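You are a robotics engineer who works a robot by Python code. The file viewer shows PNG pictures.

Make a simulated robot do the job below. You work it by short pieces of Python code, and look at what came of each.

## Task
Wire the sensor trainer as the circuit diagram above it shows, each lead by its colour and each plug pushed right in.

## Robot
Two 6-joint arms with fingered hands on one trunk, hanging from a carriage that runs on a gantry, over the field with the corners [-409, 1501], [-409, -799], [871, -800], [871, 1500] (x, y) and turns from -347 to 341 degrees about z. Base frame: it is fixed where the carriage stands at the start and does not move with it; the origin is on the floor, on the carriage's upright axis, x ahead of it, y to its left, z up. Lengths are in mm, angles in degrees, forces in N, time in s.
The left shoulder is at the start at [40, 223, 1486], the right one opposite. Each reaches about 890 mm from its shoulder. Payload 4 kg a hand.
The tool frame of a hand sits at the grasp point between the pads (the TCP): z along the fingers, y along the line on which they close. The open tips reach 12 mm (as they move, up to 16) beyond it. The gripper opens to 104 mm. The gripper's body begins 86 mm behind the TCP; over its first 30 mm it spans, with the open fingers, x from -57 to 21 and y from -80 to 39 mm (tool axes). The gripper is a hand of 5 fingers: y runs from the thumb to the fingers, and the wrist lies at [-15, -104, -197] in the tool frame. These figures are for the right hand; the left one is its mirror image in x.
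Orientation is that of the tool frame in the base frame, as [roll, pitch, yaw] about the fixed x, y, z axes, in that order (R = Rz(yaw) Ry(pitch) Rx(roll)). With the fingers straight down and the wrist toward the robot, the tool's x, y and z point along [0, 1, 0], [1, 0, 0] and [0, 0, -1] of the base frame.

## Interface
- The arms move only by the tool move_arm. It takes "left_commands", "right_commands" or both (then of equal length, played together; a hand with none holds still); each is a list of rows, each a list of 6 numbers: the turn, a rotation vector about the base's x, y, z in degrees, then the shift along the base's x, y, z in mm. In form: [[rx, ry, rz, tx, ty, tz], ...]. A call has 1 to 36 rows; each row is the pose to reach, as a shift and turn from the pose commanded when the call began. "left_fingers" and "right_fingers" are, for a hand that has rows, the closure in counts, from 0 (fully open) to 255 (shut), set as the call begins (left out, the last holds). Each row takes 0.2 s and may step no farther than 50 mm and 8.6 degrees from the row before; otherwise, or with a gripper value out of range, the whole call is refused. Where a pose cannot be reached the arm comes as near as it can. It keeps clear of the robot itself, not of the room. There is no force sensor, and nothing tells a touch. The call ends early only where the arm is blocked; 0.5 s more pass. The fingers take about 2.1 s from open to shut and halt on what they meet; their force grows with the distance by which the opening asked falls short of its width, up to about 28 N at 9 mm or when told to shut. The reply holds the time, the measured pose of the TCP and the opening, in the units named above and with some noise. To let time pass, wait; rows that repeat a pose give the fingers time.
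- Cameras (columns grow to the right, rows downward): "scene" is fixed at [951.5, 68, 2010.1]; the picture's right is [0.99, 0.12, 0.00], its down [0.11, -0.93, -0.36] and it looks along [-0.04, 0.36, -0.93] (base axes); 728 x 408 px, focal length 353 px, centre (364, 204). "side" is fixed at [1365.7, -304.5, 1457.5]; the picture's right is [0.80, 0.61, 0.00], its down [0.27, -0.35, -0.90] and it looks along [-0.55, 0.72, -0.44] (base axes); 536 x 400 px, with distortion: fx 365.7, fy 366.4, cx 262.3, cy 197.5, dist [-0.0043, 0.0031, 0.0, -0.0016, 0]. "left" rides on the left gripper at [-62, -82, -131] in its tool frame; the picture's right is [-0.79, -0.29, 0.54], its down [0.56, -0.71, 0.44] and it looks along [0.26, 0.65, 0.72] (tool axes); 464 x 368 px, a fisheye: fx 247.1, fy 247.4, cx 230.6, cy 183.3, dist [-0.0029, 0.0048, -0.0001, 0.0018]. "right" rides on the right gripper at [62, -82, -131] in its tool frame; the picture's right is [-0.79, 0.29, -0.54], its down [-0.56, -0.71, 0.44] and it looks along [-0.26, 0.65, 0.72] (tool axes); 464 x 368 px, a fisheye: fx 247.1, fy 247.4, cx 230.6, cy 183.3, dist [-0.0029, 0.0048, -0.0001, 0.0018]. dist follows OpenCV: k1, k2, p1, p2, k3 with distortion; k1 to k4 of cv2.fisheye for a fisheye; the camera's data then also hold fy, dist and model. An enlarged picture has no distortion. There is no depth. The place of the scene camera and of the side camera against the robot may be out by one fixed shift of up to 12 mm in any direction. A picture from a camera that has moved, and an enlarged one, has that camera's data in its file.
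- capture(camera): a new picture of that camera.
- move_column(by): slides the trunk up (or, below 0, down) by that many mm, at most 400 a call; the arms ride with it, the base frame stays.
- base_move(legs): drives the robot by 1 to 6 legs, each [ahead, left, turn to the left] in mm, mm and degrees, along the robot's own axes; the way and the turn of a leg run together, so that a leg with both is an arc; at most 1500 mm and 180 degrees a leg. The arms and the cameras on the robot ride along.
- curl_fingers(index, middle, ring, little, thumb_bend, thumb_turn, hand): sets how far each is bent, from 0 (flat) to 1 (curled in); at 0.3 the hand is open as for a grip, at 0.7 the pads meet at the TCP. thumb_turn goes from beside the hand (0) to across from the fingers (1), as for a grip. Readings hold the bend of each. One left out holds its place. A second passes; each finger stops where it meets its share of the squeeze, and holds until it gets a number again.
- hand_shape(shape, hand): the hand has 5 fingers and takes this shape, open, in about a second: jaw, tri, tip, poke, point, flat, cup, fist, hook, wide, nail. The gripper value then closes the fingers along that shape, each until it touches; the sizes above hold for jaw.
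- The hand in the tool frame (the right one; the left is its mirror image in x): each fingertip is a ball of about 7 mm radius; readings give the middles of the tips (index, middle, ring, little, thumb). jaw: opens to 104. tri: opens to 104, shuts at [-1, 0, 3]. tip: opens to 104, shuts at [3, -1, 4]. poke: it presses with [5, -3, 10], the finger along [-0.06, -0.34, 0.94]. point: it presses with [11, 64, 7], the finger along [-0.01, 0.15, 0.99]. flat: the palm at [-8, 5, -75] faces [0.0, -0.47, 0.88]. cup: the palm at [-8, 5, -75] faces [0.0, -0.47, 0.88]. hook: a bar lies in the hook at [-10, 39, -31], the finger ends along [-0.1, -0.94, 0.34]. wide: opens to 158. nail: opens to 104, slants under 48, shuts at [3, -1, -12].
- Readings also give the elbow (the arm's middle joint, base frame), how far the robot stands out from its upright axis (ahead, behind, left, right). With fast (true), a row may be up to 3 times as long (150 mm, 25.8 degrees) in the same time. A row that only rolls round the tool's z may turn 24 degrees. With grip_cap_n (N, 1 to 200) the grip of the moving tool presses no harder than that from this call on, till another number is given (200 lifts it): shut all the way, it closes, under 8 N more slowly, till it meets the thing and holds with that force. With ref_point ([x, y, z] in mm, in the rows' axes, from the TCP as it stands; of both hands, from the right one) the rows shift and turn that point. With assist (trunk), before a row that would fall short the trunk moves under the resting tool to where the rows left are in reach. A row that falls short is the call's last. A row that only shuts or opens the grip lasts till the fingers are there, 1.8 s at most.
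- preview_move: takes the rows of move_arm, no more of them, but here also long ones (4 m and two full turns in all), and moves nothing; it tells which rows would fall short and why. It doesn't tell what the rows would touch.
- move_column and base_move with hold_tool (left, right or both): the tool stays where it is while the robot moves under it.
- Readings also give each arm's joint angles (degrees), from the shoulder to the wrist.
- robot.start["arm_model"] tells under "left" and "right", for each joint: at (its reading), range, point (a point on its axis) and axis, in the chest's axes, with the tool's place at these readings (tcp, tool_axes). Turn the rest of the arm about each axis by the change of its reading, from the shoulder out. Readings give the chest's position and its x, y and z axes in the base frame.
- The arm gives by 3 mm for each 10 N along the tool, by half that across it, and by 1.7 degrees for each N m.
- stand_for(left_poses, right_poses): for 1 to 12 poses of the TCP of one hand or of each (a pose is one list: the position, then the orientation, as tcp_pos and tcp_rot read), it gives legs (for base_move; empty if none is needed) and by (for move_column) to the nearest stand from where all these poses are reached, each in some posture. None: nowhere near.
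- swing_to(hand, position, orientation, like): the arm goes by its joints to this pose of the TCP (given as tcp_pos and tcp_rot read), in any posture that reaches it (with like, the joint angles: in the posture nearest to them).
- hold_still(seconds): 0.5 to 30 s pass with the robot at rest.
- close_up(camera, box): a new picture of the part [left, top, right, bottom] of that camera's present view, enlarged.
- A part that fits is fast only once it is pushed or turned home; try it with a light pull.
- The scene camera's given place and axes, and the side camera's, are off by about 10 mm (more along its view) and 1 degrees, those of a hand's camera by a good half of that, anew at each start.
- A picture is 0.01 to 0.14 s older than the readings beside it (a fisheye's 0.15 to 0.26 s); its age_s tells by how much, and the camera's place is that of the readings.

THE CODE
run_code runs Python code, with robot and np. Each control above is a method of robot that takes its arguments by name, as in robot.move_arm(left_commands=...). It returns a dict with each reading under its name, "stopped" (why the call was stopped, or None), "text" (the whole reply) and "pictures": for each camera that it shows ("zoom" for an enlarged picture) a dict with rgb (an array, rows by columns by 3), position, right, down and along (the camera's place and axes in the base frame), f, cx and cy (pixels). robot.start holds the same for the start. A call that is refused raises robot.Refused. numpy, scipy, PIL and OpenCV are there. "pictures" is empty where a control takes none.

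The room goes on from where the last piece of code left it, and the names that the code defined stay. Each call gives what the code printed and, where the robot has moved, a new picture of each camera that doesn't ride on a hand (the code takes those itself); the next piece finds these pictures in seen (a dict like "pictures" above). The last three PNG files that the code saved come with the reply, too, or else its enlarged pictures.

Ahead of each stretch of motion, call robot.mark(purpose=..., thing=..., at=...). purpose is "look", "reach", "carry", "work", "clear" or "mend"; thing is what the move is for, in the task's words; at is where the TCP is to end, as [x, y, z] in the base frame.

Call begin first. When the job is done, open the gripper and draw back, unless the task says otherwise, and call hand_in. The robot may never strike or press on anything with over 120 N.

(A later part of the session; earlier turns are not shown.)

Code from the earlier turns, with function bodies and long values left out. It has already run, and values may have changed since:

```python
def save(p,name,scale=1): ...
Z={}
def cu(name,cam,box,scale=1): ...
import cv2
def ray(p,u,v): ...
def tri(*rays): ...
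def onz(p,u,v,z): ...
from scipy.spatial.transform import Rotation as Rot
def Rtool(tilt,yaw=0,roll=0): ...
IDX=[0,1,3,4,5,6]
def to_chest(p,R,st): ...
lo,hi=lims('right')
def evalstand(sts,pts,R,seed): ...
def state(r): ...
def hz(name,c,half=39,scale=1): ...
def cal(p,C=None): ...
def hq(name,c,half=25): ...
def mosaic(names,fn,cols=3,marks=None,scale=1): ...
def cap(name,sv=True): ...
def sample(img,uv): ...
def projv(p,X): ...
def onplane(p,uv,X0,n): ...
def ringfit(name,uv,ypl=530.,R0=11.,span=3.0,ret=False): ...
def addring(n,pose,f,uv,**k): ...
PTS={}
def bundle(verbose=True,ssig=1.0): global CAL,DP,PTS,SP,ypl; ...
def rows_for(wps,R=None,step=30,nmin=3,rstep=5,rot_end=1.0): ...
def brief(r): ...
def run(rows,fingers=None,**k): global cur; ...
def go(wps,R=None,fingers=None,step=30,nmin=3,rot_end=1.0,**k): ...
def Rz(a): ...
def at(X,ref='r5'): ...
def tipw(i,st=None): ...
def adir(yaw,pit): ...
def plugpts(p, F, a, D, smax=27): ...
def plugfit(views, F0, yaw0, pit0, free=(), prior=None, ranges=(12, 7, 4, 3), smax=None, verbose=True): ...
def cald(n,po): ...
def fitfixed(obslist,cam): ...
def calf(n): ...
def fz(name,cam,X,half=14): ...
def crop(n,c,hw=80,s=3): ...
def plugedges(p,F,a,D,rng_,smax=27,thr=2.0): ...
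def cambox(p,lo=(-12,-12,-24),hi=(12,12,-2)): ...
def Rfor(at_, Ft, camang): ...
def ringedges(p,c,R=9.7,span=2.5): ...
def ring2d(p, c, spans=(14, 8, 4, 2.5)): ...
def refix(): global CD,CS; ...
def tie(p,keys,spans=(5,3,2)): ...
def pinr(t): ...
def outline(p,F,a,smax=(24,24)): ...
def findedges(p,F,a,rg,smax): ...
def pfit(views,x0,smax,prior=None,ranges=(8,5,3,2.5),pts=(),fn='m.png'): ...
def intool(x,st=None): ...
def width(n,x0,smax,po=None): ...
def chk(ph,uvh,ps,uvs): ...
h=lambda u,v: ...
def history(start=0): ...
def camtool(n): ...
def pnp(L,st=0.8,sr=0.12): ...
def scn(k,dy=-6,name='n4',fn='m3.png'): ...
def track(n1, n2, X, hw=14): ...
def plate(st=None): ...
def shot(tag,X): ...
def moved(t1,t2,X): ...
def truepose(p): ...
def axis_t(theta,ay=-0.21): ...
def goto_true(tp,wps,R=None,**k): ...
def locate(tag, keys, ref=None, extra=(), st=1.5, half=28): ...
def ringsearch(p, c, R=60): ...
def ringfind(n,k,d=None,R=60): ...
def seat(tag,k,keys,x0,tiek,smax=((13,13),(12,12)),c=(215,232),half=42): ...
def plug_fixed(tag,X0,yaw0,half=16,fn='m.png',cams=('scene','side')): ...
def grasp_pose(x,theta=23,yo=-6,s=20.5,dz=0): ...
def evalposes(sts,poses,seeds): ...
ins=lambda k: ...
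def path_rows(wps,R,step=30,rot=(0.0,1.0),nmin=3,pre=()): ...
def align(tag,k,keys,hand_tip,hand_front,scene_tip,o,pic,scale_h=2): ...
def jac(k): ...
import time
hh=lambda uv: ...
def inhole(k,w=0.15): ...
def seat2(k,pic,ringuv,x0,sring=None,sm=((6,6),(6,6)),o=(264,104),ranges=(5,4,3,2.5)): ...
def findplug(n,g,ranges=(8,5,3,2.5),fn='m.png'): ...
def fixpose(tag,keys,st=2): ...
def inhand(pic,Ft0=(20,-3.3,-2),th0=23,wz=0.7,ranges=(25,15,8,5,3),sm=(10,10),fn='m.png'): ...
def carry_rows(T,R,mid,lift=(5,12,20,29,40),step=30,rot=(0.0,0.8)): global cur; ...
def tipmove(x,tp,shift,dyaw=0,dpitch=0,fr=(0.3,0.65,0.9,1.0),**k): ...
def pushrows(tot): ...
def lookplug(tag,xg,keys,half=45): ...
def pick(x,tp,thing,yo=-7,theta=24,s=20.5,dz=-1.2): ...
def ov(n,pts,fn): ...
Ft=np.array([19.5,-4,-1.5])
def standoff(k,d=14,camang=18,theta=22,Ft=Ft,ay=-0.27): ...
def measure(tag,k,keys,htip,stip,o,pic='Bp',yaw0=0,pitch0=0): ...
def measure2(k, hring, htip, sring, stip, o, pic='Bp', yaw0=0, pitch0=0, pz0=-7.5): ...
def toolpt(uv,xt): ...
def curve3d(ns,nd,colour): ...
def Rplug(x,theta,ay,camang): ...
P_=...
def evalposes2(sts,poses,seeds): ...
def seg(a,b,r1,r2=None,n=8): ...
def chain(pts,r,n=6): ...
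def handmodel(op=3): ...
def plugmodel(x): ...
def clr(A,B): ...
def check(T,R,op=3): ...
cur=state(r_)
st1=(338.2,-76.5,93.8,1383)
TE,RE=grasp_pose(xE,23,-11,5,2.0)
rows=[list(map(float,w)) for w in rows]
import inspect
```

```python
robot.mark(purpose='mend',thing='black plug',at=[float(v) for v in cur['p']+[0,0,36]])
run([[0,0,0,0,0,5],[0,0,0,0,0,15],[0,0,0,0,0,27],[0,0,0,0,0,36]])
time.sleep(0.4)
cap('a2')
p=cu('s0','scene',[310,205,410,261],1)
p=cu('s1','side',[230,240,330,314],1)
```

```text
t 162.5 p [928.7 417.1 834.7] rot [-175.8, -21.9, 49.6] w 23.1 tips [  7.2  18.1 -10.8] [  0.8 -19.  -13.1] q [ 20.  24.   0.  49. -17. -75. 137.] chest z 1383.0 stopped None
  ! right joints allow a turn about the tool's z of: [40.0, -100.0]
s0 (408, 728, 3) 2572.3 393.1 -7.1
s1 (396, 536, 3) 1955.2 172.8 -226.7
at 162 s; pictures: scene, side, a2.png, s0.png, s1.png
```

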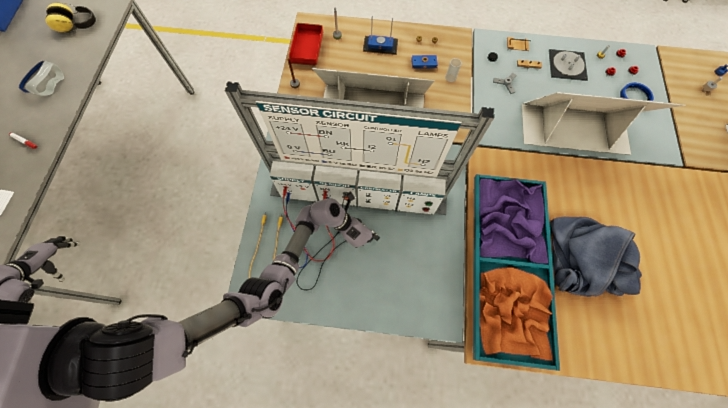

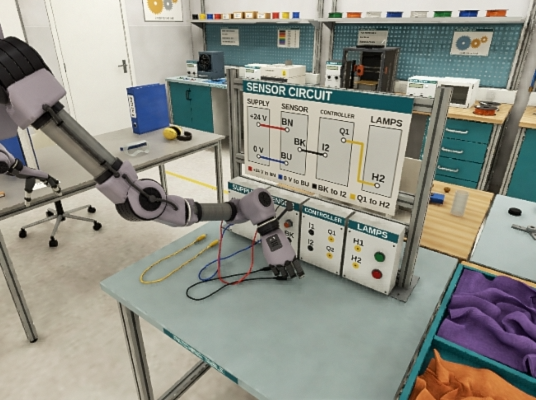

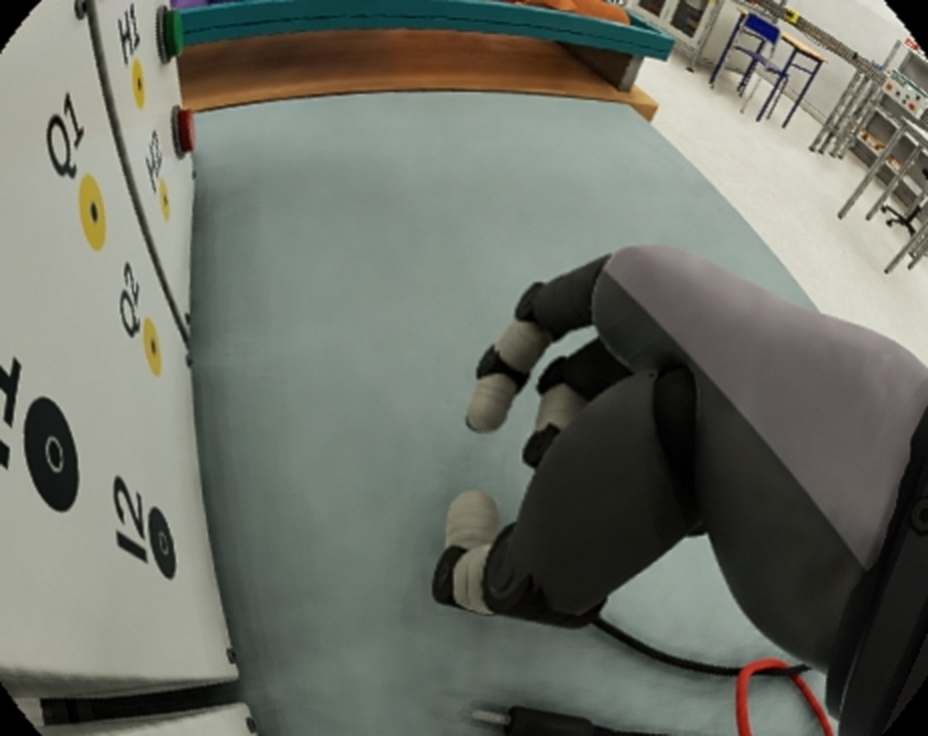

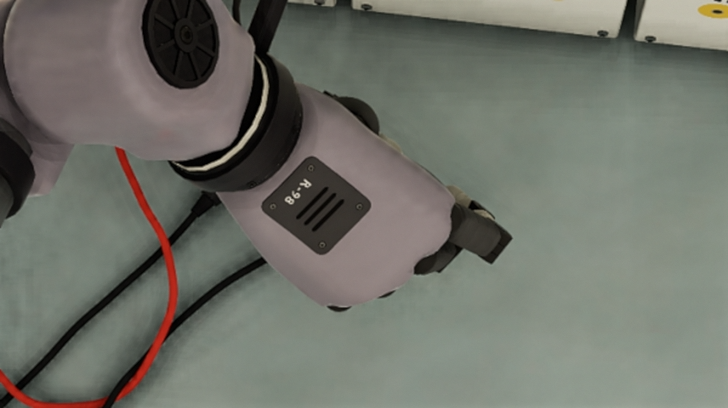

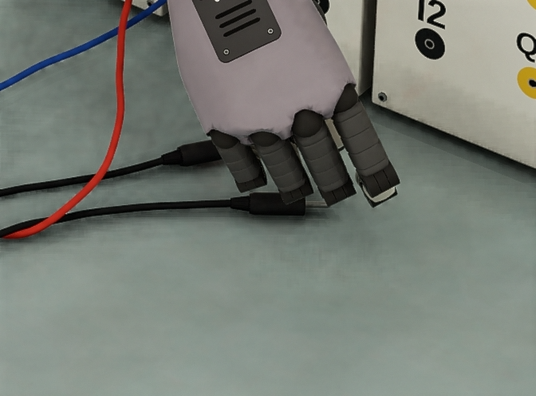

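```python
pd=calf('s1')
Fk=onz(pd,305,206,803.4);Nk=onz(pd,249,203.5,803.4);print(Fk,Nk,np.linalg.norm(Fk-Nk),np.degrees(np.arctan2(-(Fk-Nk)[0],(Fk-Nk)[1])))
fz('k2d','side',(Fk+Nk)/2,20);p=calf('k2d');p['skip']=(1,)
xK2=pfit([p],np.r_[Fk,np.degrees(np.arctan2(-(Fk-Nk)[0],(Fk-Nk)[1])),0],[(26,26)],prior=lambda x:[(x[2]-803.4)/0.02,x[4]/0.05],ranges=(8,5,3,2.5),fn='m.png')
fixpose('a2',['I1','I2','Q1','Q2']) if False else None
cap('a2r',False);fixpose('a2',['I1','I2','Q1','Q2']);ph=cald('a2r','a2')
F1=onz(ph,*hh((510,720)),803.4);N1=onz(ph,*hh((590,730)),803.4);T1=onz(ph,*hh((473,715)),803.4);print(F1,N1,T1,np.degrees(np.arctan2(-(T1-N1)[0],(T1-N1)[1])))
print(truepose(ph)['p'],cur['p'])
for uv in [(600,622),(650,652),(720,670),(760,670)]: print(onz(ph,*hh(uv),800))
```

```text
[910.4  410.24 803.4 ] [885.04 394.04 803.4 ] 30.09980596942282 -57.423183261007416
F [909.3, 411.74, 803.4] yaw/pitch [-55.0, 0.0] tip [920.73, 419.74, 803.4] [(52, 50, 0.07)]
 ring a2I1 I1 [2.6, -14.4] scale 0.022 med 0.75 48 q 38.0
 ring a2I2 I2 [9.0, -6.4] scale 0.007 med 0.25 72 q 40.0
 ring a2Q1 Q1 [3.3, -18.9] scale 0.015 med 0.65 62 q 40.0
 ring a2Q2 Q2 [7.7, -12.5] scale 0.005 med 0.28 72 q 40.0
pnp [-1.96, 1.62, 1.61] [0.05, -0.02, 0.1] res [0.0, 0.5, -0.4, -0.4, 0.4, 0.0, -0.1, -0.4, -1.0, 0.8, 0.8, 0.4, -0.1, 0.8]
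[846.89 428.51 803.4 ] [829.77 402.6  803.4 ] [853.8  439.97 803.4 ] -32.73764193754049
[929.77 417.   830.01] [928.7 417.1 834.7]
[866.97 380.14 800.  ]
[845.66 365.06 800.  ]
[820.87 337.08 800.  ]
[808.23 316.68 800.  ]
at 162 s; pictures: m.png
```

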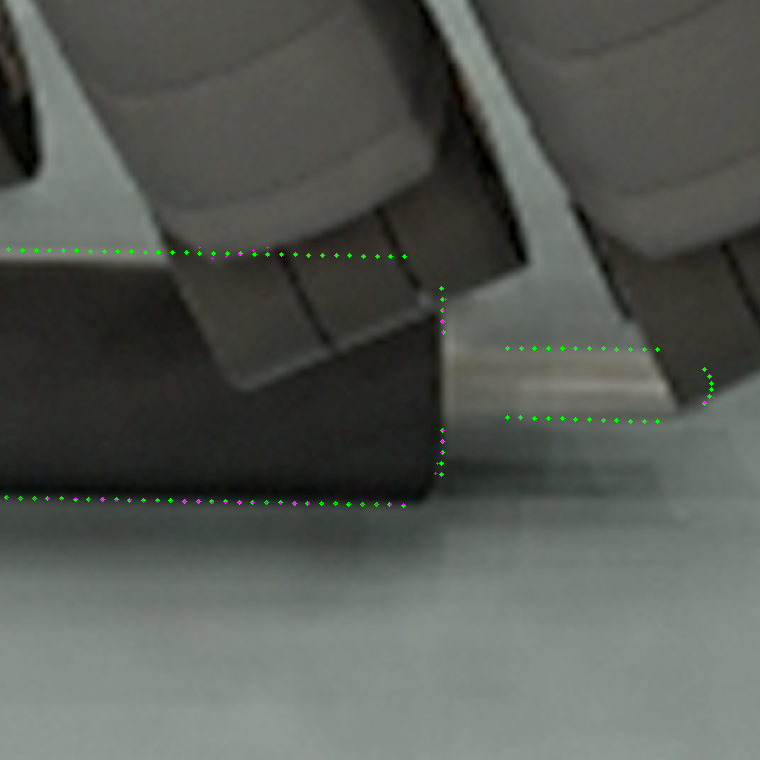

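```python
xK2=np.array([909.5,411.2,803.4,-55.5,0]);xK1=np.array([846.9,428.5,803.4,-33,0])
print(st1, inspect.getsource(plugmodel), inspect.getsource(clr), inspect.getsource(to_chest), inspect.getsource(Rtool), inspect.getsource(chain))
print(lo,hi)
for yo in (-7,0,7,14):
    poses=[grasp_pose(xK2,24,yo,20,dz) for dz in (27,-1)]
    Q,mg=evalposes2([st1],poses,[cur['q'][IDX]]);print(yo,mg.round(1),Q[0].round())
T,R=standoff('I2',14,20);Q,mg=evalposes2([st1],[(T,R),(T+[0,15,0],R)],[cur['q'][IDX]]);print(mg,Q.round())
print(P_.keys())
```

```text
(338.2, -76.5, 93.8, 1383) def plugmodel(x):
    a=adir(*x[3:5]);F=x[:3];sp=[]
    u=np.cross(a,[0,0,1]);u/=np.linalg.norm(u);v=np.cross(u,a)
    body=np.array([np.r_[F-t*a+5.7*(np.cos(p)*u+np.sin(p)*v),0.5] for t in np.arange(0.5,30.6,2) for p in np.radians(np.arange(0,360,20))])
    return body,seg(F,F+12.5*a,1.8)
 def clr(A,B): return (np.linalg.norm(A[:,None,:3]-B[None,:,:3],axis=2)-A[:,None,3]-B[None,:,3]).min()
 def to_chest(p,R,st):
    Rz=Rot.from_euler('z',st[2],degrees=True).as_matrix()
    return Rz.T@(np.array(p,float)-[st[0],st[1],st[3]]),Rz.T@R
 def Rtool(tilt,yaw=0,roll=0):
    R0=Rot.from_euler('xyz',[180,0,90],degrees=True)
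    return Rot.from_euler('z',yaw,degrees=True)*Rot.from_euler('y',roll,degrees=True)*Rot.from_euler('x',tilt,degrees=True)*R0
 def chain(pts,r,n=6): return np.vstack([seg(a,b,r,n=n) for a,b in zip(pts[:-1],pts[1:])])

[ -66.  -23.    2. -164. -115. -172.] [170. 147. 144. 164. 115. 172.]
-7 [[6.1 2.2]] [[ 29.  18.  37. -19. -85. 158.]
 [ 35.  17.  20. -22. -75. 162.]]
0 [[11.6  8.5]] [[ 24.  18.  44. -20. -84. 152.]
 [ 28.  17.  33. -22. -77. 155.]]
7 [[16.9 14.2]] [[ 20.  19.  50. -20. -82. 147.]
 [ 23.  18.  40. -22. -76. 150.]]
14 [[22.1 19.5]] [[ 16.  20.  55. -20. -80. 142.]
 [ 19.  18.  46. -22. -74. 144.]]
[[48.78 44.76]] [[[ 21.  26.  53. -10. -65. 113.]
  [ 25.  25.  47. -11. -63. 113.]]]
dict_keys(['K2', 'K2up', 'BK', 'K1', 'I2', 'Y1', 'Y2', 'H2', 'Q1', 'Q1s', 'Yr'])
at 162 s; pictures: none, as the robot has not moved
```

```python
cu('cs','scene',[280,205,400,300]);cu('cd','side',[180,215,310,311])
CR=curve3d('cs','cd','red');print(len(CR))
m=CR[(CR[:,0]>790)];m=m[np.argsort(m[:,1])];print(m[::max(1,len(m)//25)].round())
red=np.c_[CR,np.full(len(CR),2.2)]
k1b,k1p=plugmodel(xK1)
a=adir(xK2[3],0);k2c=chain([xK2[:3]-30*a,xK2[:3]-42*a],3.5)
k2c=np.vstack([k2c,chain([xK2[:3]-42*a,(867,380,800),(845.7,365,800),(821,337,801)],2.2)])
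for yo in (-7,-4,0):
    T,R=grasp_pose(xK2,24,yo,20,-1.2);print(yo,T,{k:round(float(v),1) for k,v in check(T,R,8).items()})
```

```text
cs (408, 728, 3) 1517.5 467.1 -4.3
cd (396, 536, 3) 1507.3 338.8 -72.0
1019
[[801. 304. 801.]
 [806. 309. 803.]
 [810. 317. 805.]
 [813. 325. 809.]
 [818. 331. 815.]
 [820. 337. 819.]
 [822. 347. 825.]
 [821. 353. 830.]
 [820. 360. 836.]
 [818. 366. 866.]
 [816. 369. 844.]
 [814. 372. 861.]
 [813. 375. 852.]
 [810. 377. 863.]
 [809. 379. 859.]
 [808. 381. 852.]
 [807. 383. 852.]
 [804. 384. 857.]
 [803. 386. 860.]
 [802. 388. 847.]
 [801. 390. 861.]
 [800. 391. 876.]
 [798. 394. 874.]
 [796. 397. 872.]
 [794. 400. 875.]
 [792. 404. 874.]]
-7 [892.52 401.56 792.55] {'k1b': 10.6, 'k1p': 7.5, 'k2c': -0.2, 'red_l': 8.4, 'red_p': -10.0, 'th': 806.3, 'ix': 805.4, 'ixlow': 1.4, 'tab': 2.3}
-4 [892.43 401.53 792.55] {'k1b': 8.7, 'k1p': 6.9, 'k2c': 0.1, 'red_l': 8.0, 'red_p': -10.8, 'th': 806.3, 'ix': 805.4, 'ixlow': 1.4, 'tab': 2.3}
0 [892.31 401.48 792.55] {'k1b': 6.2, 'k1p': 6.6, 'k2c': 0.7, 'red_l': 8.5, 'red_p': -11.7, 'th': 806.3, 'ix': 805.4, 'ixlow': 1.4, 'tab': 2.3}
at 162 s; pictures: cs.png, cd.png
```

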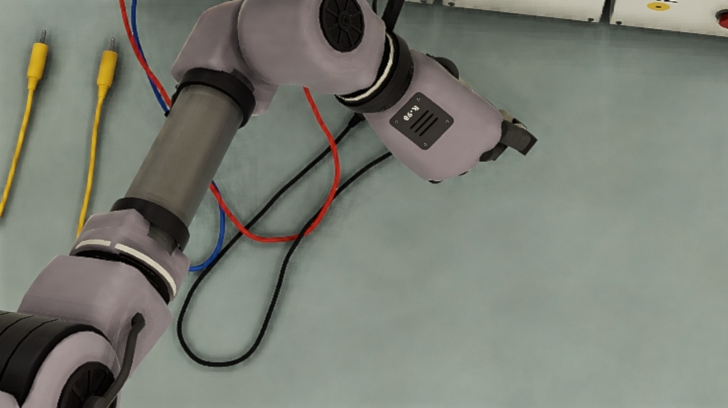

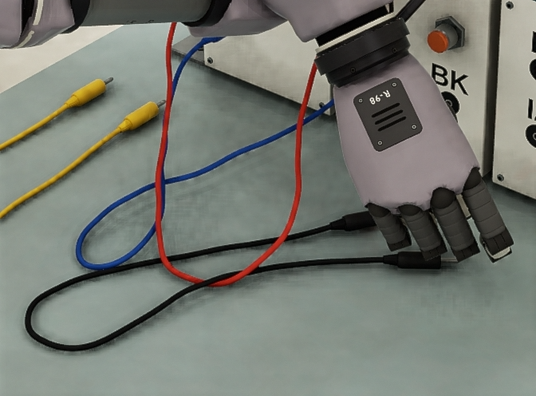

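```python
tp=truepose(ph)
T,R=grasp_pose(xK2,24,-4,20,22)
off=cur['p']-tp['p'];print(off)
rows=path_rows([T+off*[1,1,0.6]],R@tp['R'].T@cur['R'],step=14)
print(len(rows),robot.preview_move(right_commands=rows)['text'][:300])
robot.mark(purpose='mend',thing='black plug',at=[float(v) for v in T])
run(rows)
time.sleep(0.4)
cap('a3')
```

```text
[-1.07  0.1   4.69]
5 every row is in reach
right fingertips at the last pose, as now bent (base frame): [[905.0, 385.0, 828.0], [868.0, 387.0, 856.0], [851.0, 380.0, 858.0], [835.0, 374.0, 857.0], [880.0, 413.0, 830.0]]
t 163.8 p [891.5 400.8 817.2] rot [-175.7, -23.3, 28.5] w 23.1 tips [  7.2  18.1 -10.8] [  0.8 -19.  -13.1] q [ 28.  18.   0.  38. -20. -84. 156.] chest z 1383.0 stopped None
  ! right joints allow a turn about the tool's z of: [20.0, -140.0]
at 164 s; pictures: scene, side, a3.png
```

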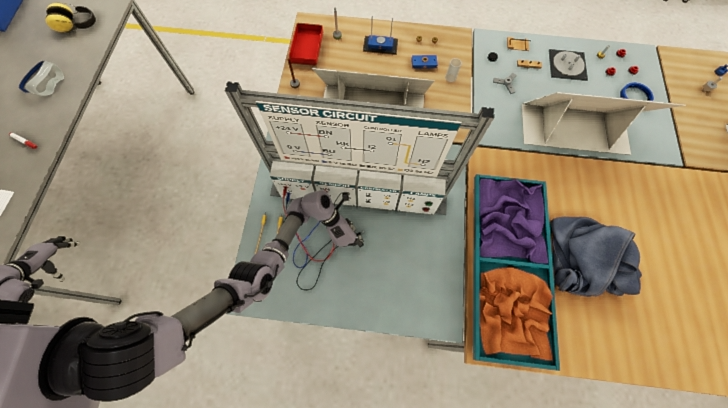

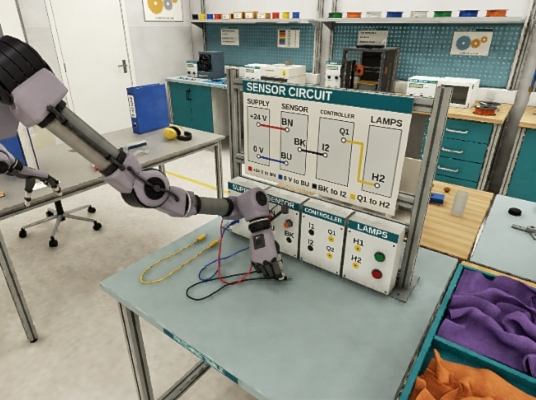

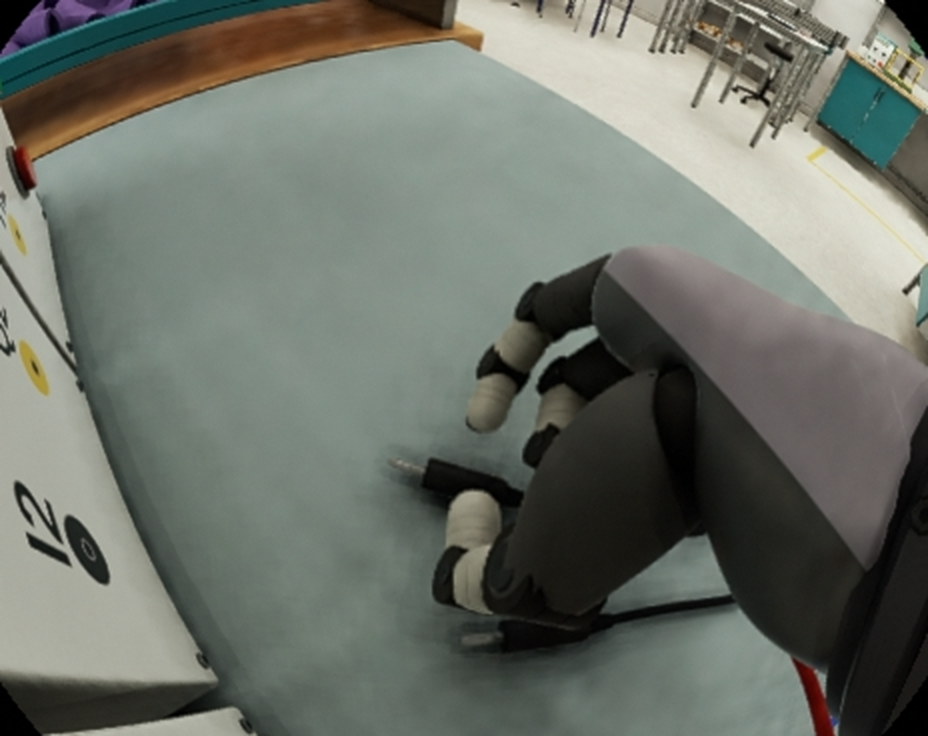

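```python
x,tp=lookplug('a4',xK2,['I2','Q2'])
T,R=grasp_pose(x,24,-4,20.5,-1.2);print(T,Rot.from_matrix(R@tp['R'].T).as_rotvec(degrees=True))
Q,mg=evalposes2([st1],[(T,R)],[cur['q'][IDX]]);print(mg,Q.round())
```

```text
ring a4I2 I2 [29.2, -34.3] scale -0.043 med 0.85 34 q 29.0
 ring a4Q2 Q2 [40.9, -28.0] scale -0.062 med 1.17 25 q 36.0
pnp [-1.42, 2.92, -1.41] [0.17, -0.34, -0.28] res [2.0, -0.7, -2.2, 0.8, -0.7, 1.5, -0.7, 1.4, -2.8, -2.3]
F [908.6, 411.44, 803.4] yaw/pitch [-55.5, 0.0] tip [920.1, 419.34, 803.4] [(67, 54, 0.29)]
true [893.   404.97 816.03] reading [891.5 400.8 817.2] scene fit [909.5 411.2 803.4 -55.5   0. ]
[891.12 401.49 792.55] [-0.16  0.35 -0.03]
[[5.04]] [[[ 32.  17.  27. -22. -77. 159.]]]
at 164 s; pictures: a4r.png, m.png
```

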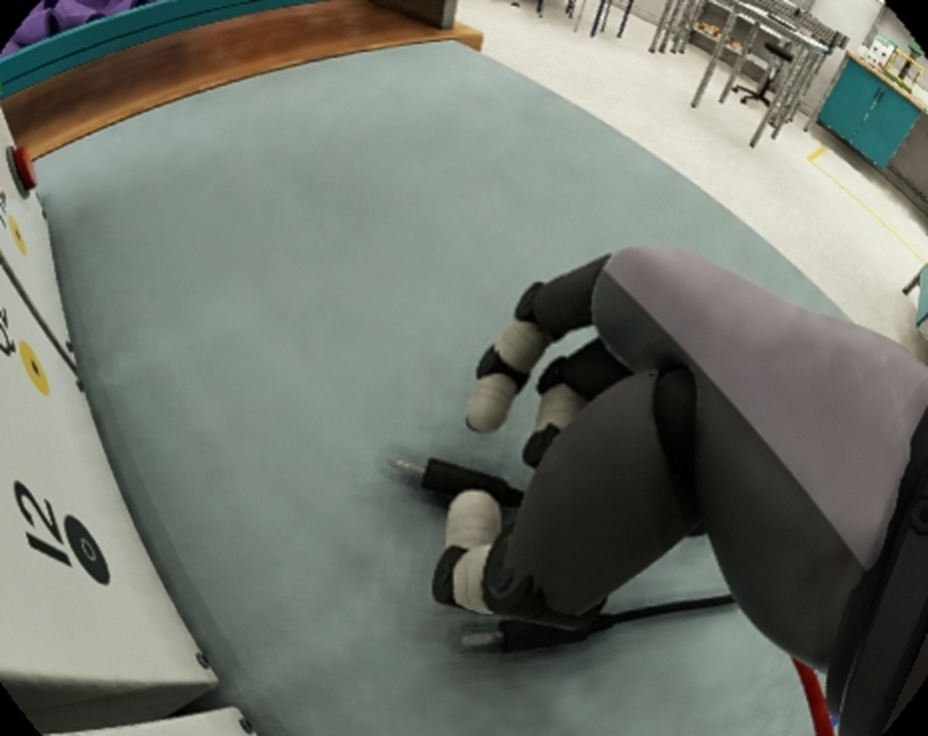

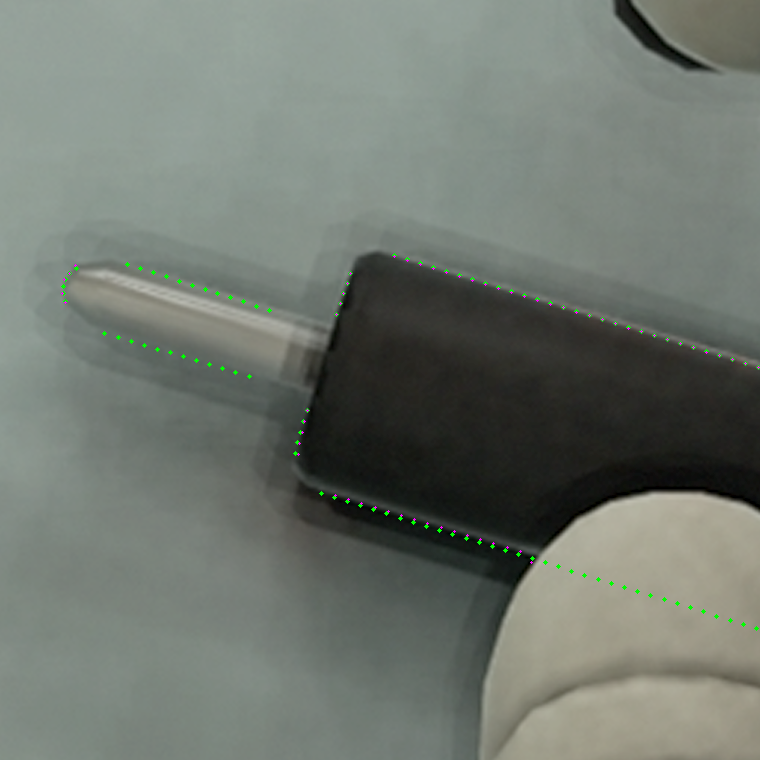

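```python
ims=[]
for k in ['I2','Q2']:
    p=cald('a4'+k,'a4');im=np.ascontiguousarray(p['rgb']).astype(np.uint8).copy();c=projv(p,PTS[k]);print(k,c,im.shape)
    for r_ in (2.2,9.5,10.5):
      for t_ in np.radians(np.arange(0,360,10)):
        q=projv(p,PTS[k]+r_*np.array([np.cos(t_),0,np.sin(t_)]));cv2.circle(im,(int(q[0]),int(q[1])),1,(255,0,255),-1)
    ims.append(im)
mosaic(ims,'m.png',cols=2)
# height of thumb tip / plate by the fixed cameras
print(cur['p'],plate())
```

```text
I2 [304.85 167.71] (464, 464, 3)
Q2 [169.48 202.11] (464, 464, 3)
[891.5 400.8 817.2] [833.26 375.   919.12]
at 164 s; pictures: m.png
```

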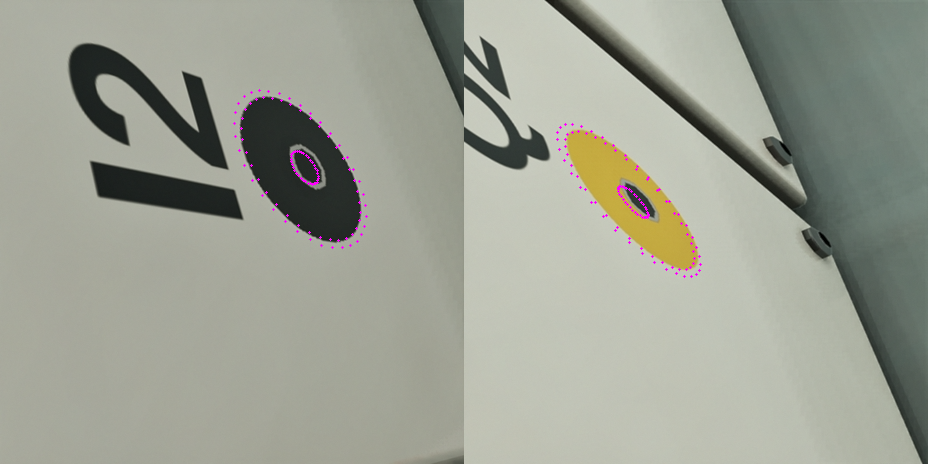

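```python
cu('cs','scene',[280,180,390,250]);cu('cd','side',[220,190,330,300])
L=[('a4'+k,PTS[k],ringfind('a4'+k,k),1.0) for k in ['I2','Q2']]
for st_,sr_ in ((2,0.12),(2,0.3),(3,0.6)):
    DP['a4']=pnp(L,st=st_,sr=sr_);p=cald('a4p','a4');p['skip']=(1,)
    x=pfit([p],xK2,[(26,26)],prior=lambda x:[(x[2]-803.4)/0.02,x[4]/0.05],ranges=(25,15,8,4,3));tp=truepose(p);print('true',tp['p'],'reading',cur['p'])
    xf=pfit([p],x,[(26,26)],prior=lambda x:[(x[2]-803.4)/20,x[4]/0.05],ranges=(4,3),fn='m4.png')
    print('shift to grasp',grasp_pose(x,24,-4,20.5,-1.2)[0]-tp['p'])
save(Z['cs'],'cs.png');save(Z['cd'],'cd.png')
```

```text
cs (408, 728, 3) 2059.5 533.0 139.9
cd (396, 536, 3) 1316.6 222.0 26.9
 ring a4I2 I2 [29.2, -34.3] scale -0.043 med 0.85 34 q 29.0
 ring a4Q2 Q2 [40.9, -28.0] scale -0.062 med 1.17 25 q 36.0
pnp [-1.42, 2.92, -1.41] [0.17, -0.34, -0.28] res [2.0, -0.7, -2.2, 0.8, -0.7, 1.5, -0.7, 1.4, -2.8, -2.3]
F [908.6, 411.44, 803.4] yaw/pitch [-55.5, 0.0] tip [920.1, 419.34, 803.4] [(67, 54, 0.29)]
true [893.   404.97 816.03] reading [891.5 400.8 817.2]
F [909.31, 410.54, 800.77] yaw/pitch [-55.3, 0.0] tip [920.77, 418.49, 800.77] [(68, 62, 0.08)]
shift to grasp [ -1.88  -3.48 -23.48]
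pnp [-1.05, 2.49, -1.1] [0.15, -0.54, -0.48] res [0.4, -0.2, -0.5, 0.2, -0.5, 1.2, -0.6, 0.5, -1.8, -1.6]
F [908.96, 411.27, 803.4] yaw/pitch [-55.3, 0.0] tip [920.43, 419.22, 803.4] [(67, 54, 0.28)]
true [893.4 404.7 816. ] reading [891.5 400.8 817.2]
F [909.68, 410.36, 800.73] yaw/pitch [-55.0, 0.0] tip [921.11, 418.36, 800.73] [(68, 62, 0.08)]
shift to grasp [ -1.88  -3.46 -23.45]
pnp [-0.9, 2.22, -1.04] [0.09, -0.6, -0.55] res [0.1, -0.0, -0.1, 0.1, -0.3, 0.7, -0.3, 0.1, -1.0, -0.9]
F [908.99, 411.21, 803.4] yaw/pitch [-55.2, 0.0] tip [920.44, 419.17, 803.4] [(66, 55, 0.31)]
true [893.44 404.62 816.04] reading [891.5 400.8 817.2]
F [909.72, 410.29, 800.69] yaw/pitch [-54.9, 0.0] tip [921.13, 418.31, 800.69] [(67, 62, 0.08)]
shift to grasp [ -1.88  -3.46 -23.49]
at 164 s; pictures: m4.png, cs.png, cd.png
```

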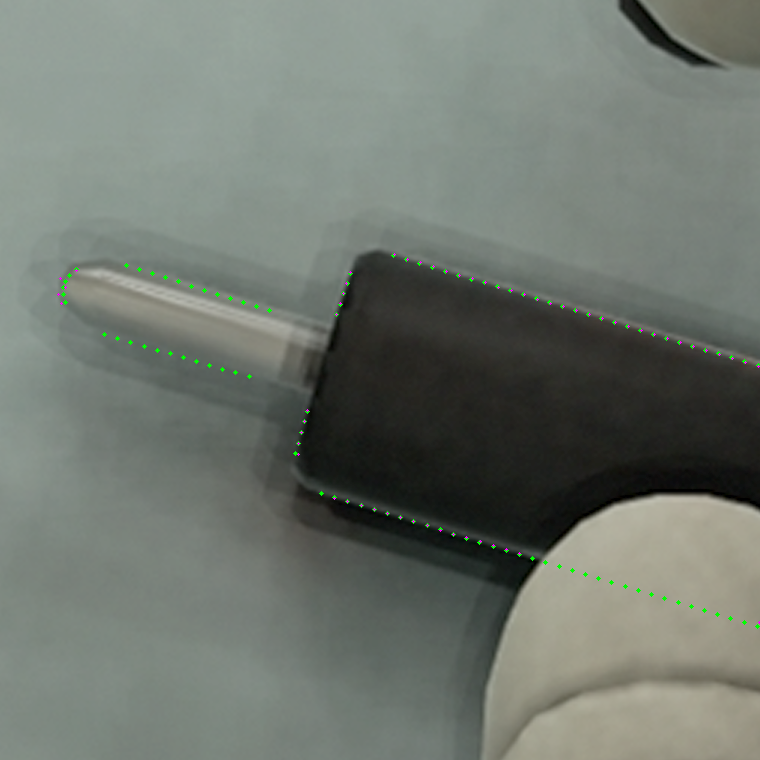

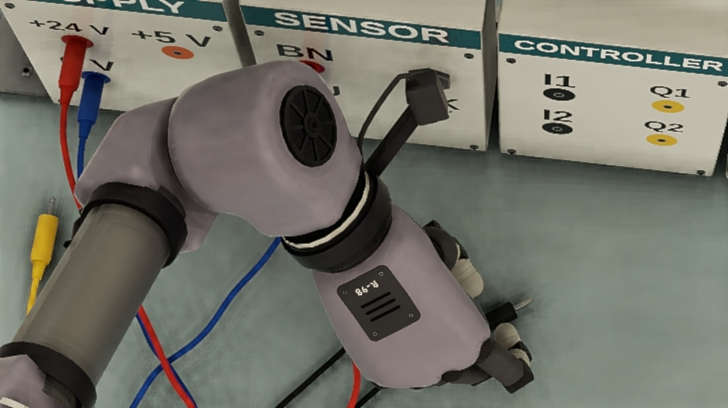

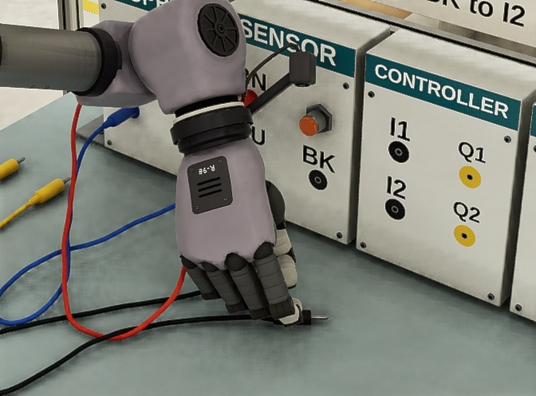

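```python
XP=plate();shot('h3',XP)
def blob(n,uv,r=5):
    im=Z[n]['rgb'].astype(float).mean(2);u,v=[int(round(t)) for t in uv];w=im[v-r:v+r+1,u-r:u+r+1];w=(w-np.median(w)-8).clip(0);yy,xx=np.mgrid[-r:r+1,-r:r+1];return u+(w*xx).sum()/w.sum(),v+(w*yy).sum()/w.sum()
tp2=truepose(cald('a2r','a2'))
S2=[tri(ray(calf('s0'),*blob('s0',a_,4)),ray(calf('s1'),*blob('s1',b_,3))) for a_,b_ in (((322,245),(222,55)),((359,207),(269,30)))]
for X,e in S2:
    t_=tp2['R'].T@(X-tp2['p']);Xn=tp['p']+tp['R']@t_;print(X,e,t_,Xn,projv(calf('h3a'),Xn),projv(calf('h3b'),Xn))
mosaic([Z['h3a']['rgb'],Z['h3b']['rgb']],'m.png',cols=1) if False else None
save(Z['h3a'],'m.png');save(Z['h3b'],'m2.png')
```

```text
[894.59 356.19 923.72] [0.2468695402646275, 0.2468695402644678] [ -29.09    4.36 -113.36] [837.55 358.37 907.99] [372.2  264.39] [248.76 249.31]
[909.4  373.17 933.36] [0.2509930974281281, 0.2509930974282847] [  -4.6     4.56 -113.9 ] [857.14 369.01 918.17] [435.35 230.68] [312.14 229.43]
at 164 s; pictures: m.png, m2.png
```

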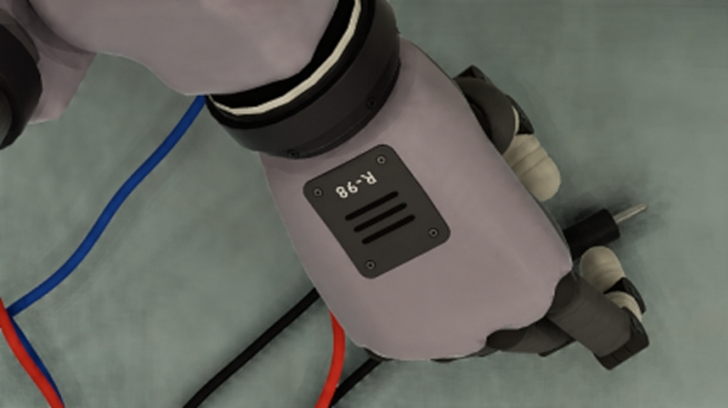

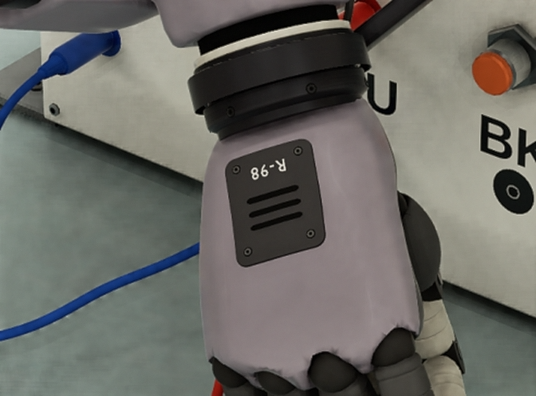

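```python
tpk=dict(p=tp['p']-[0,0,0.7],R=tp['R'])
pick(x,tpk,'black plug',yo=-4,s=20)
cap('a5')
```

```text
t 165.0 p [892.2 398.6 794.6] rot [-175.4, -22.9, 28.2] w 23.4 tips [  7.8  17.2 -12.7] [  0.8 -19.  -13.1] q [ 31.  18.   0.  28. -21. -77. 159.] chest z 1383.1 stopped None
  ! right joints allow a turn about the tool's z of: [10.0, -240.0]
t 166.4 p [891.2 397.  794.1] rot [-175.4, -22.7, 28.3] w 10.0 tips [  7.1   8.6 -13.6] [  0.7 -13.8 -14.4] q [ 30.  18.   0.  29. -21. -78. 158.] chest z 1383.0 stopped None
  ! right joints allow a turn about the tool's z of: [20.0, -250.0]
at 166 s; pictures: scene, side, m2.png, a5.png
```

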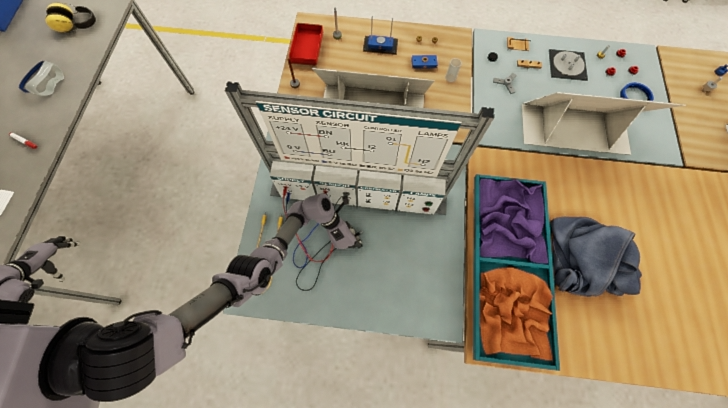

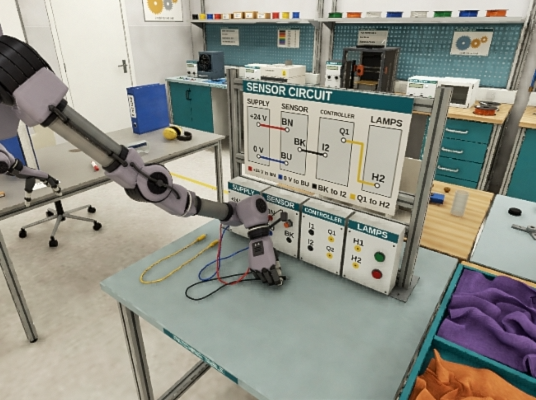

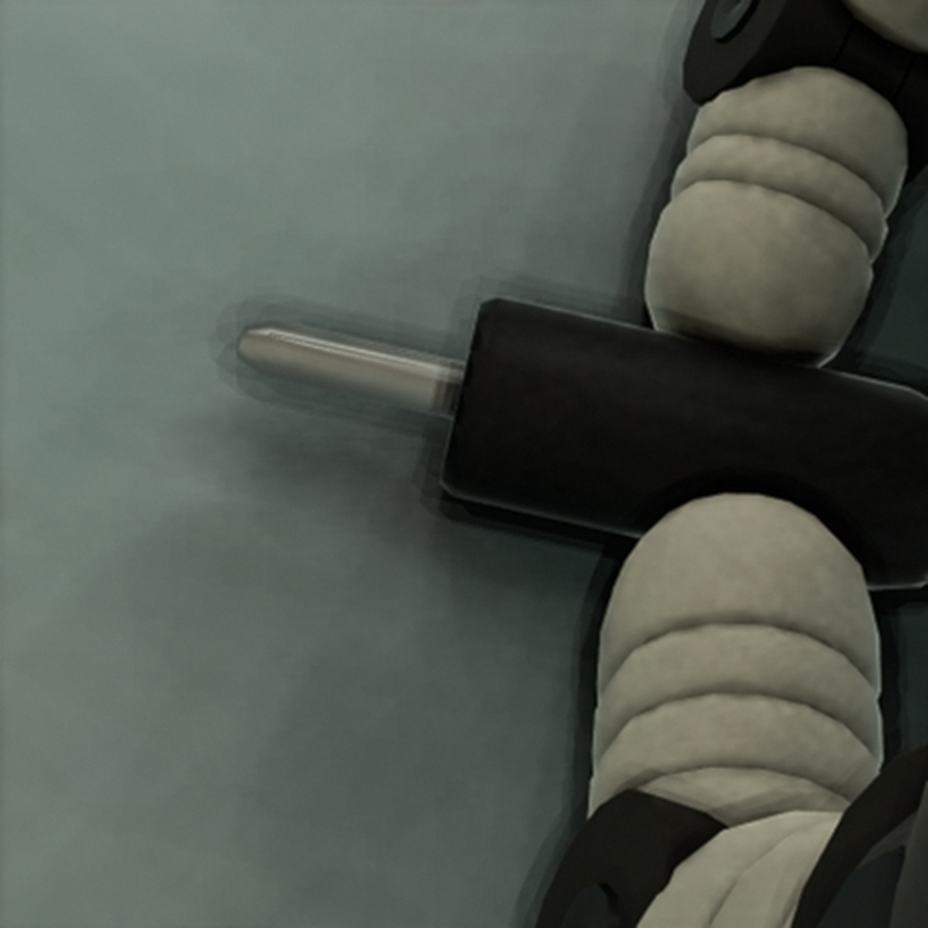

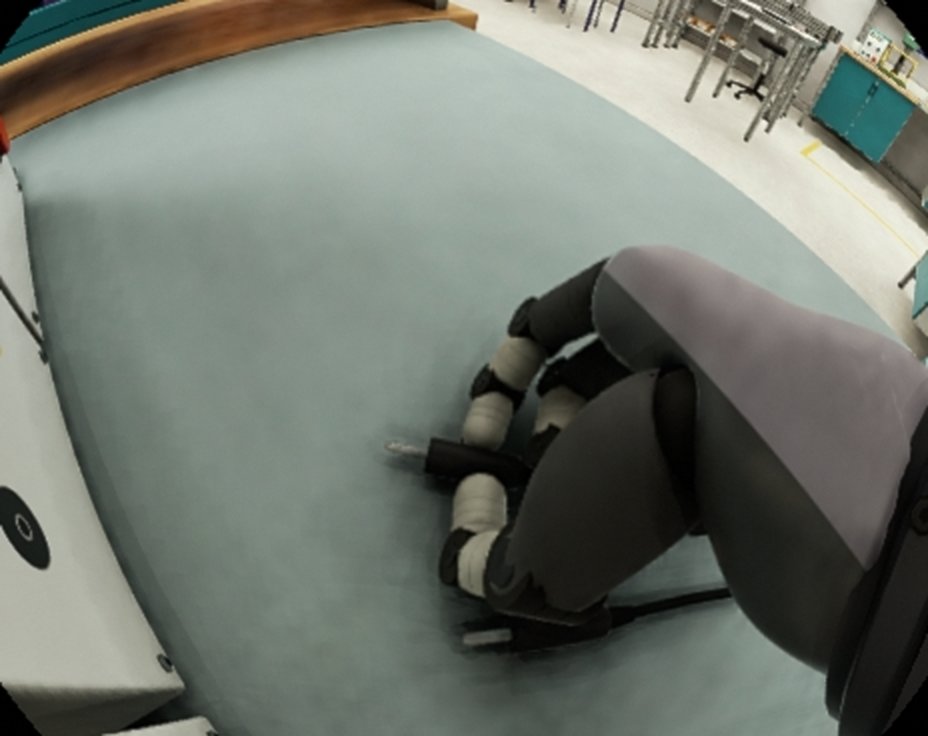

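```python
Ft_,a_=inhand('Yp',Ft0=(21,-4.5,-2),th0=23)
print(Ft)
T,R=standoff('I2',14,20,theta=22,Ft=Ft_*[1,0,1]+[0,-5.5,0],ay=-0.22);print(T,Rot.from_matrix(R).as_euler('xyz',degrees=True))
T=T+[0,-1,2.5]
rows=carry_rows(T,R,[(912,418,850)],lift=(5,12,20,29),step=18)
print(len(rows),np.round(rows,1),robot.preview_move(right_commands=rows)['text'][:200])
```

```text
F [906.17, 406.62, 802.36] yaw/pitch [-51.3, -1.6] tip [917.05, 415.35, 801.97] [(39, 38, 0.25)]
in tool F [18.99, -1.29, -1.3] axis [0.897, -0.147, 0.417] theta 25.0 pinch [3.5, 1.25, -8.51]
[19.5 -4.  -1.5]
[924.75 466.61 849.99] [-172.08  -20.14   74.44]
17 [[ 0.   0.   0.   0.   0.   5. ]
 [ 0.   0.   0.   0.   0.  12. ]
 [ 0.   0.   0.   0.   0.  20. ]
 [ 0.   0.   0.   0.   0.  29. ]
 [-0.   0.2  2.6  2.1  1.3 32.5]
 [-0.   0.6  6.4  5.1  3.4 37.3]
 [-0.   1.  11.2  8.7  6.6 42.7]
 [-0.   1.5 16.7 12.7 10.8 48.2]
 [-0.   2.  22.5 17.  15.9 52.9]
 [-0.   2.5 28.4 21.3 21.8 56.2]
 [-0.1  3.  34.  26.5 29.  58.7]
 [-0.1  3.4 39.1 31.2 37.2 60.5]
 [-0.1  3.8 43.4 33.5 45.3 61.4]
 [-0.1  4.1 46.5 33.5 52.7 61.1]
 [-0.1  4.1 47.3 33.5 59.3 60.4]
 [-0.1  4.1 47.3 33.5 64.8 59.3]
 [-0.1  4.1 47.3 33.5 68.6 58.4]] every row is in reach
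right fingertips at the last pose, as now bent (base frame): [[936.0, 465.0, 866.0], [920.0, 439.0, 897.0], [914.0, 422.0, 899.0], [907.0, 406.0, 900.0], [912.0, 464.0, 868.0]]
at 166 s; pictures: scene, side, m.png
```

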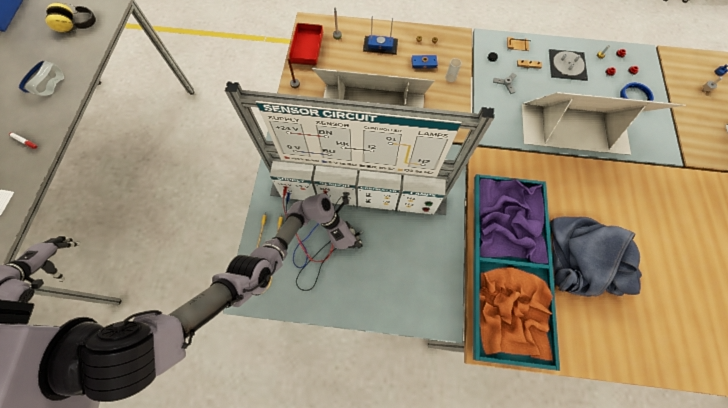

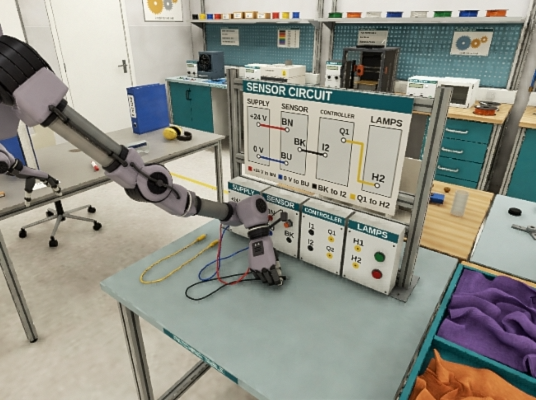

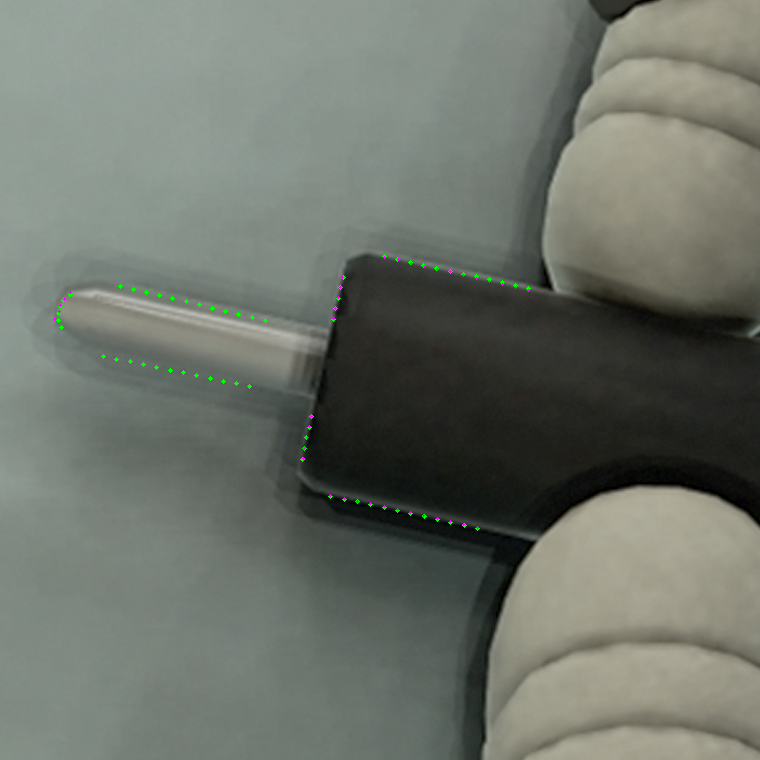

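```python
T,R=standoff('I2',14,20,theta=22,Ft=np.array([19.2,-2.5,-1.6]),ay=-0.2);T=T+[-0.5,-1,3]
rows=carry_rows(T,R,[(912,418,850)],lift=(5,12,20,29),step=18)
print(robot.preview_move(right_commands=rows)['text'][:60])
robot.mark(purpose='carry',thing='black plug to socket I2',at=[float(v) for v in T])
run(rows,fingers=255,grip_cap_n=12)
time.sleep(0.4)
cap('b0');hq('Bp',(205,232),38);save(Z['Bp'],'m2.png',2);o=scn('I2',-12)
```

```text
every row is in reach
right fingertips at the last pose, as 
t 170.4 p [922.  466.5 854.6] rot [-171.2, -20.1, 75.6] w 7.7 tips [  6.6   7.5 -11.8] [ -0.2 -12.6 -13.6] q [ 19.  27.   0.  55.  -6. -64. 109.] chest z 1383.0 stopped None
  ! right joints allow a turn about the tool's z of: [40.0, -70.0]
crop origin [264 104]
at 172 s; pictures: scene, side, b0.png, m2.png, m3.png
```

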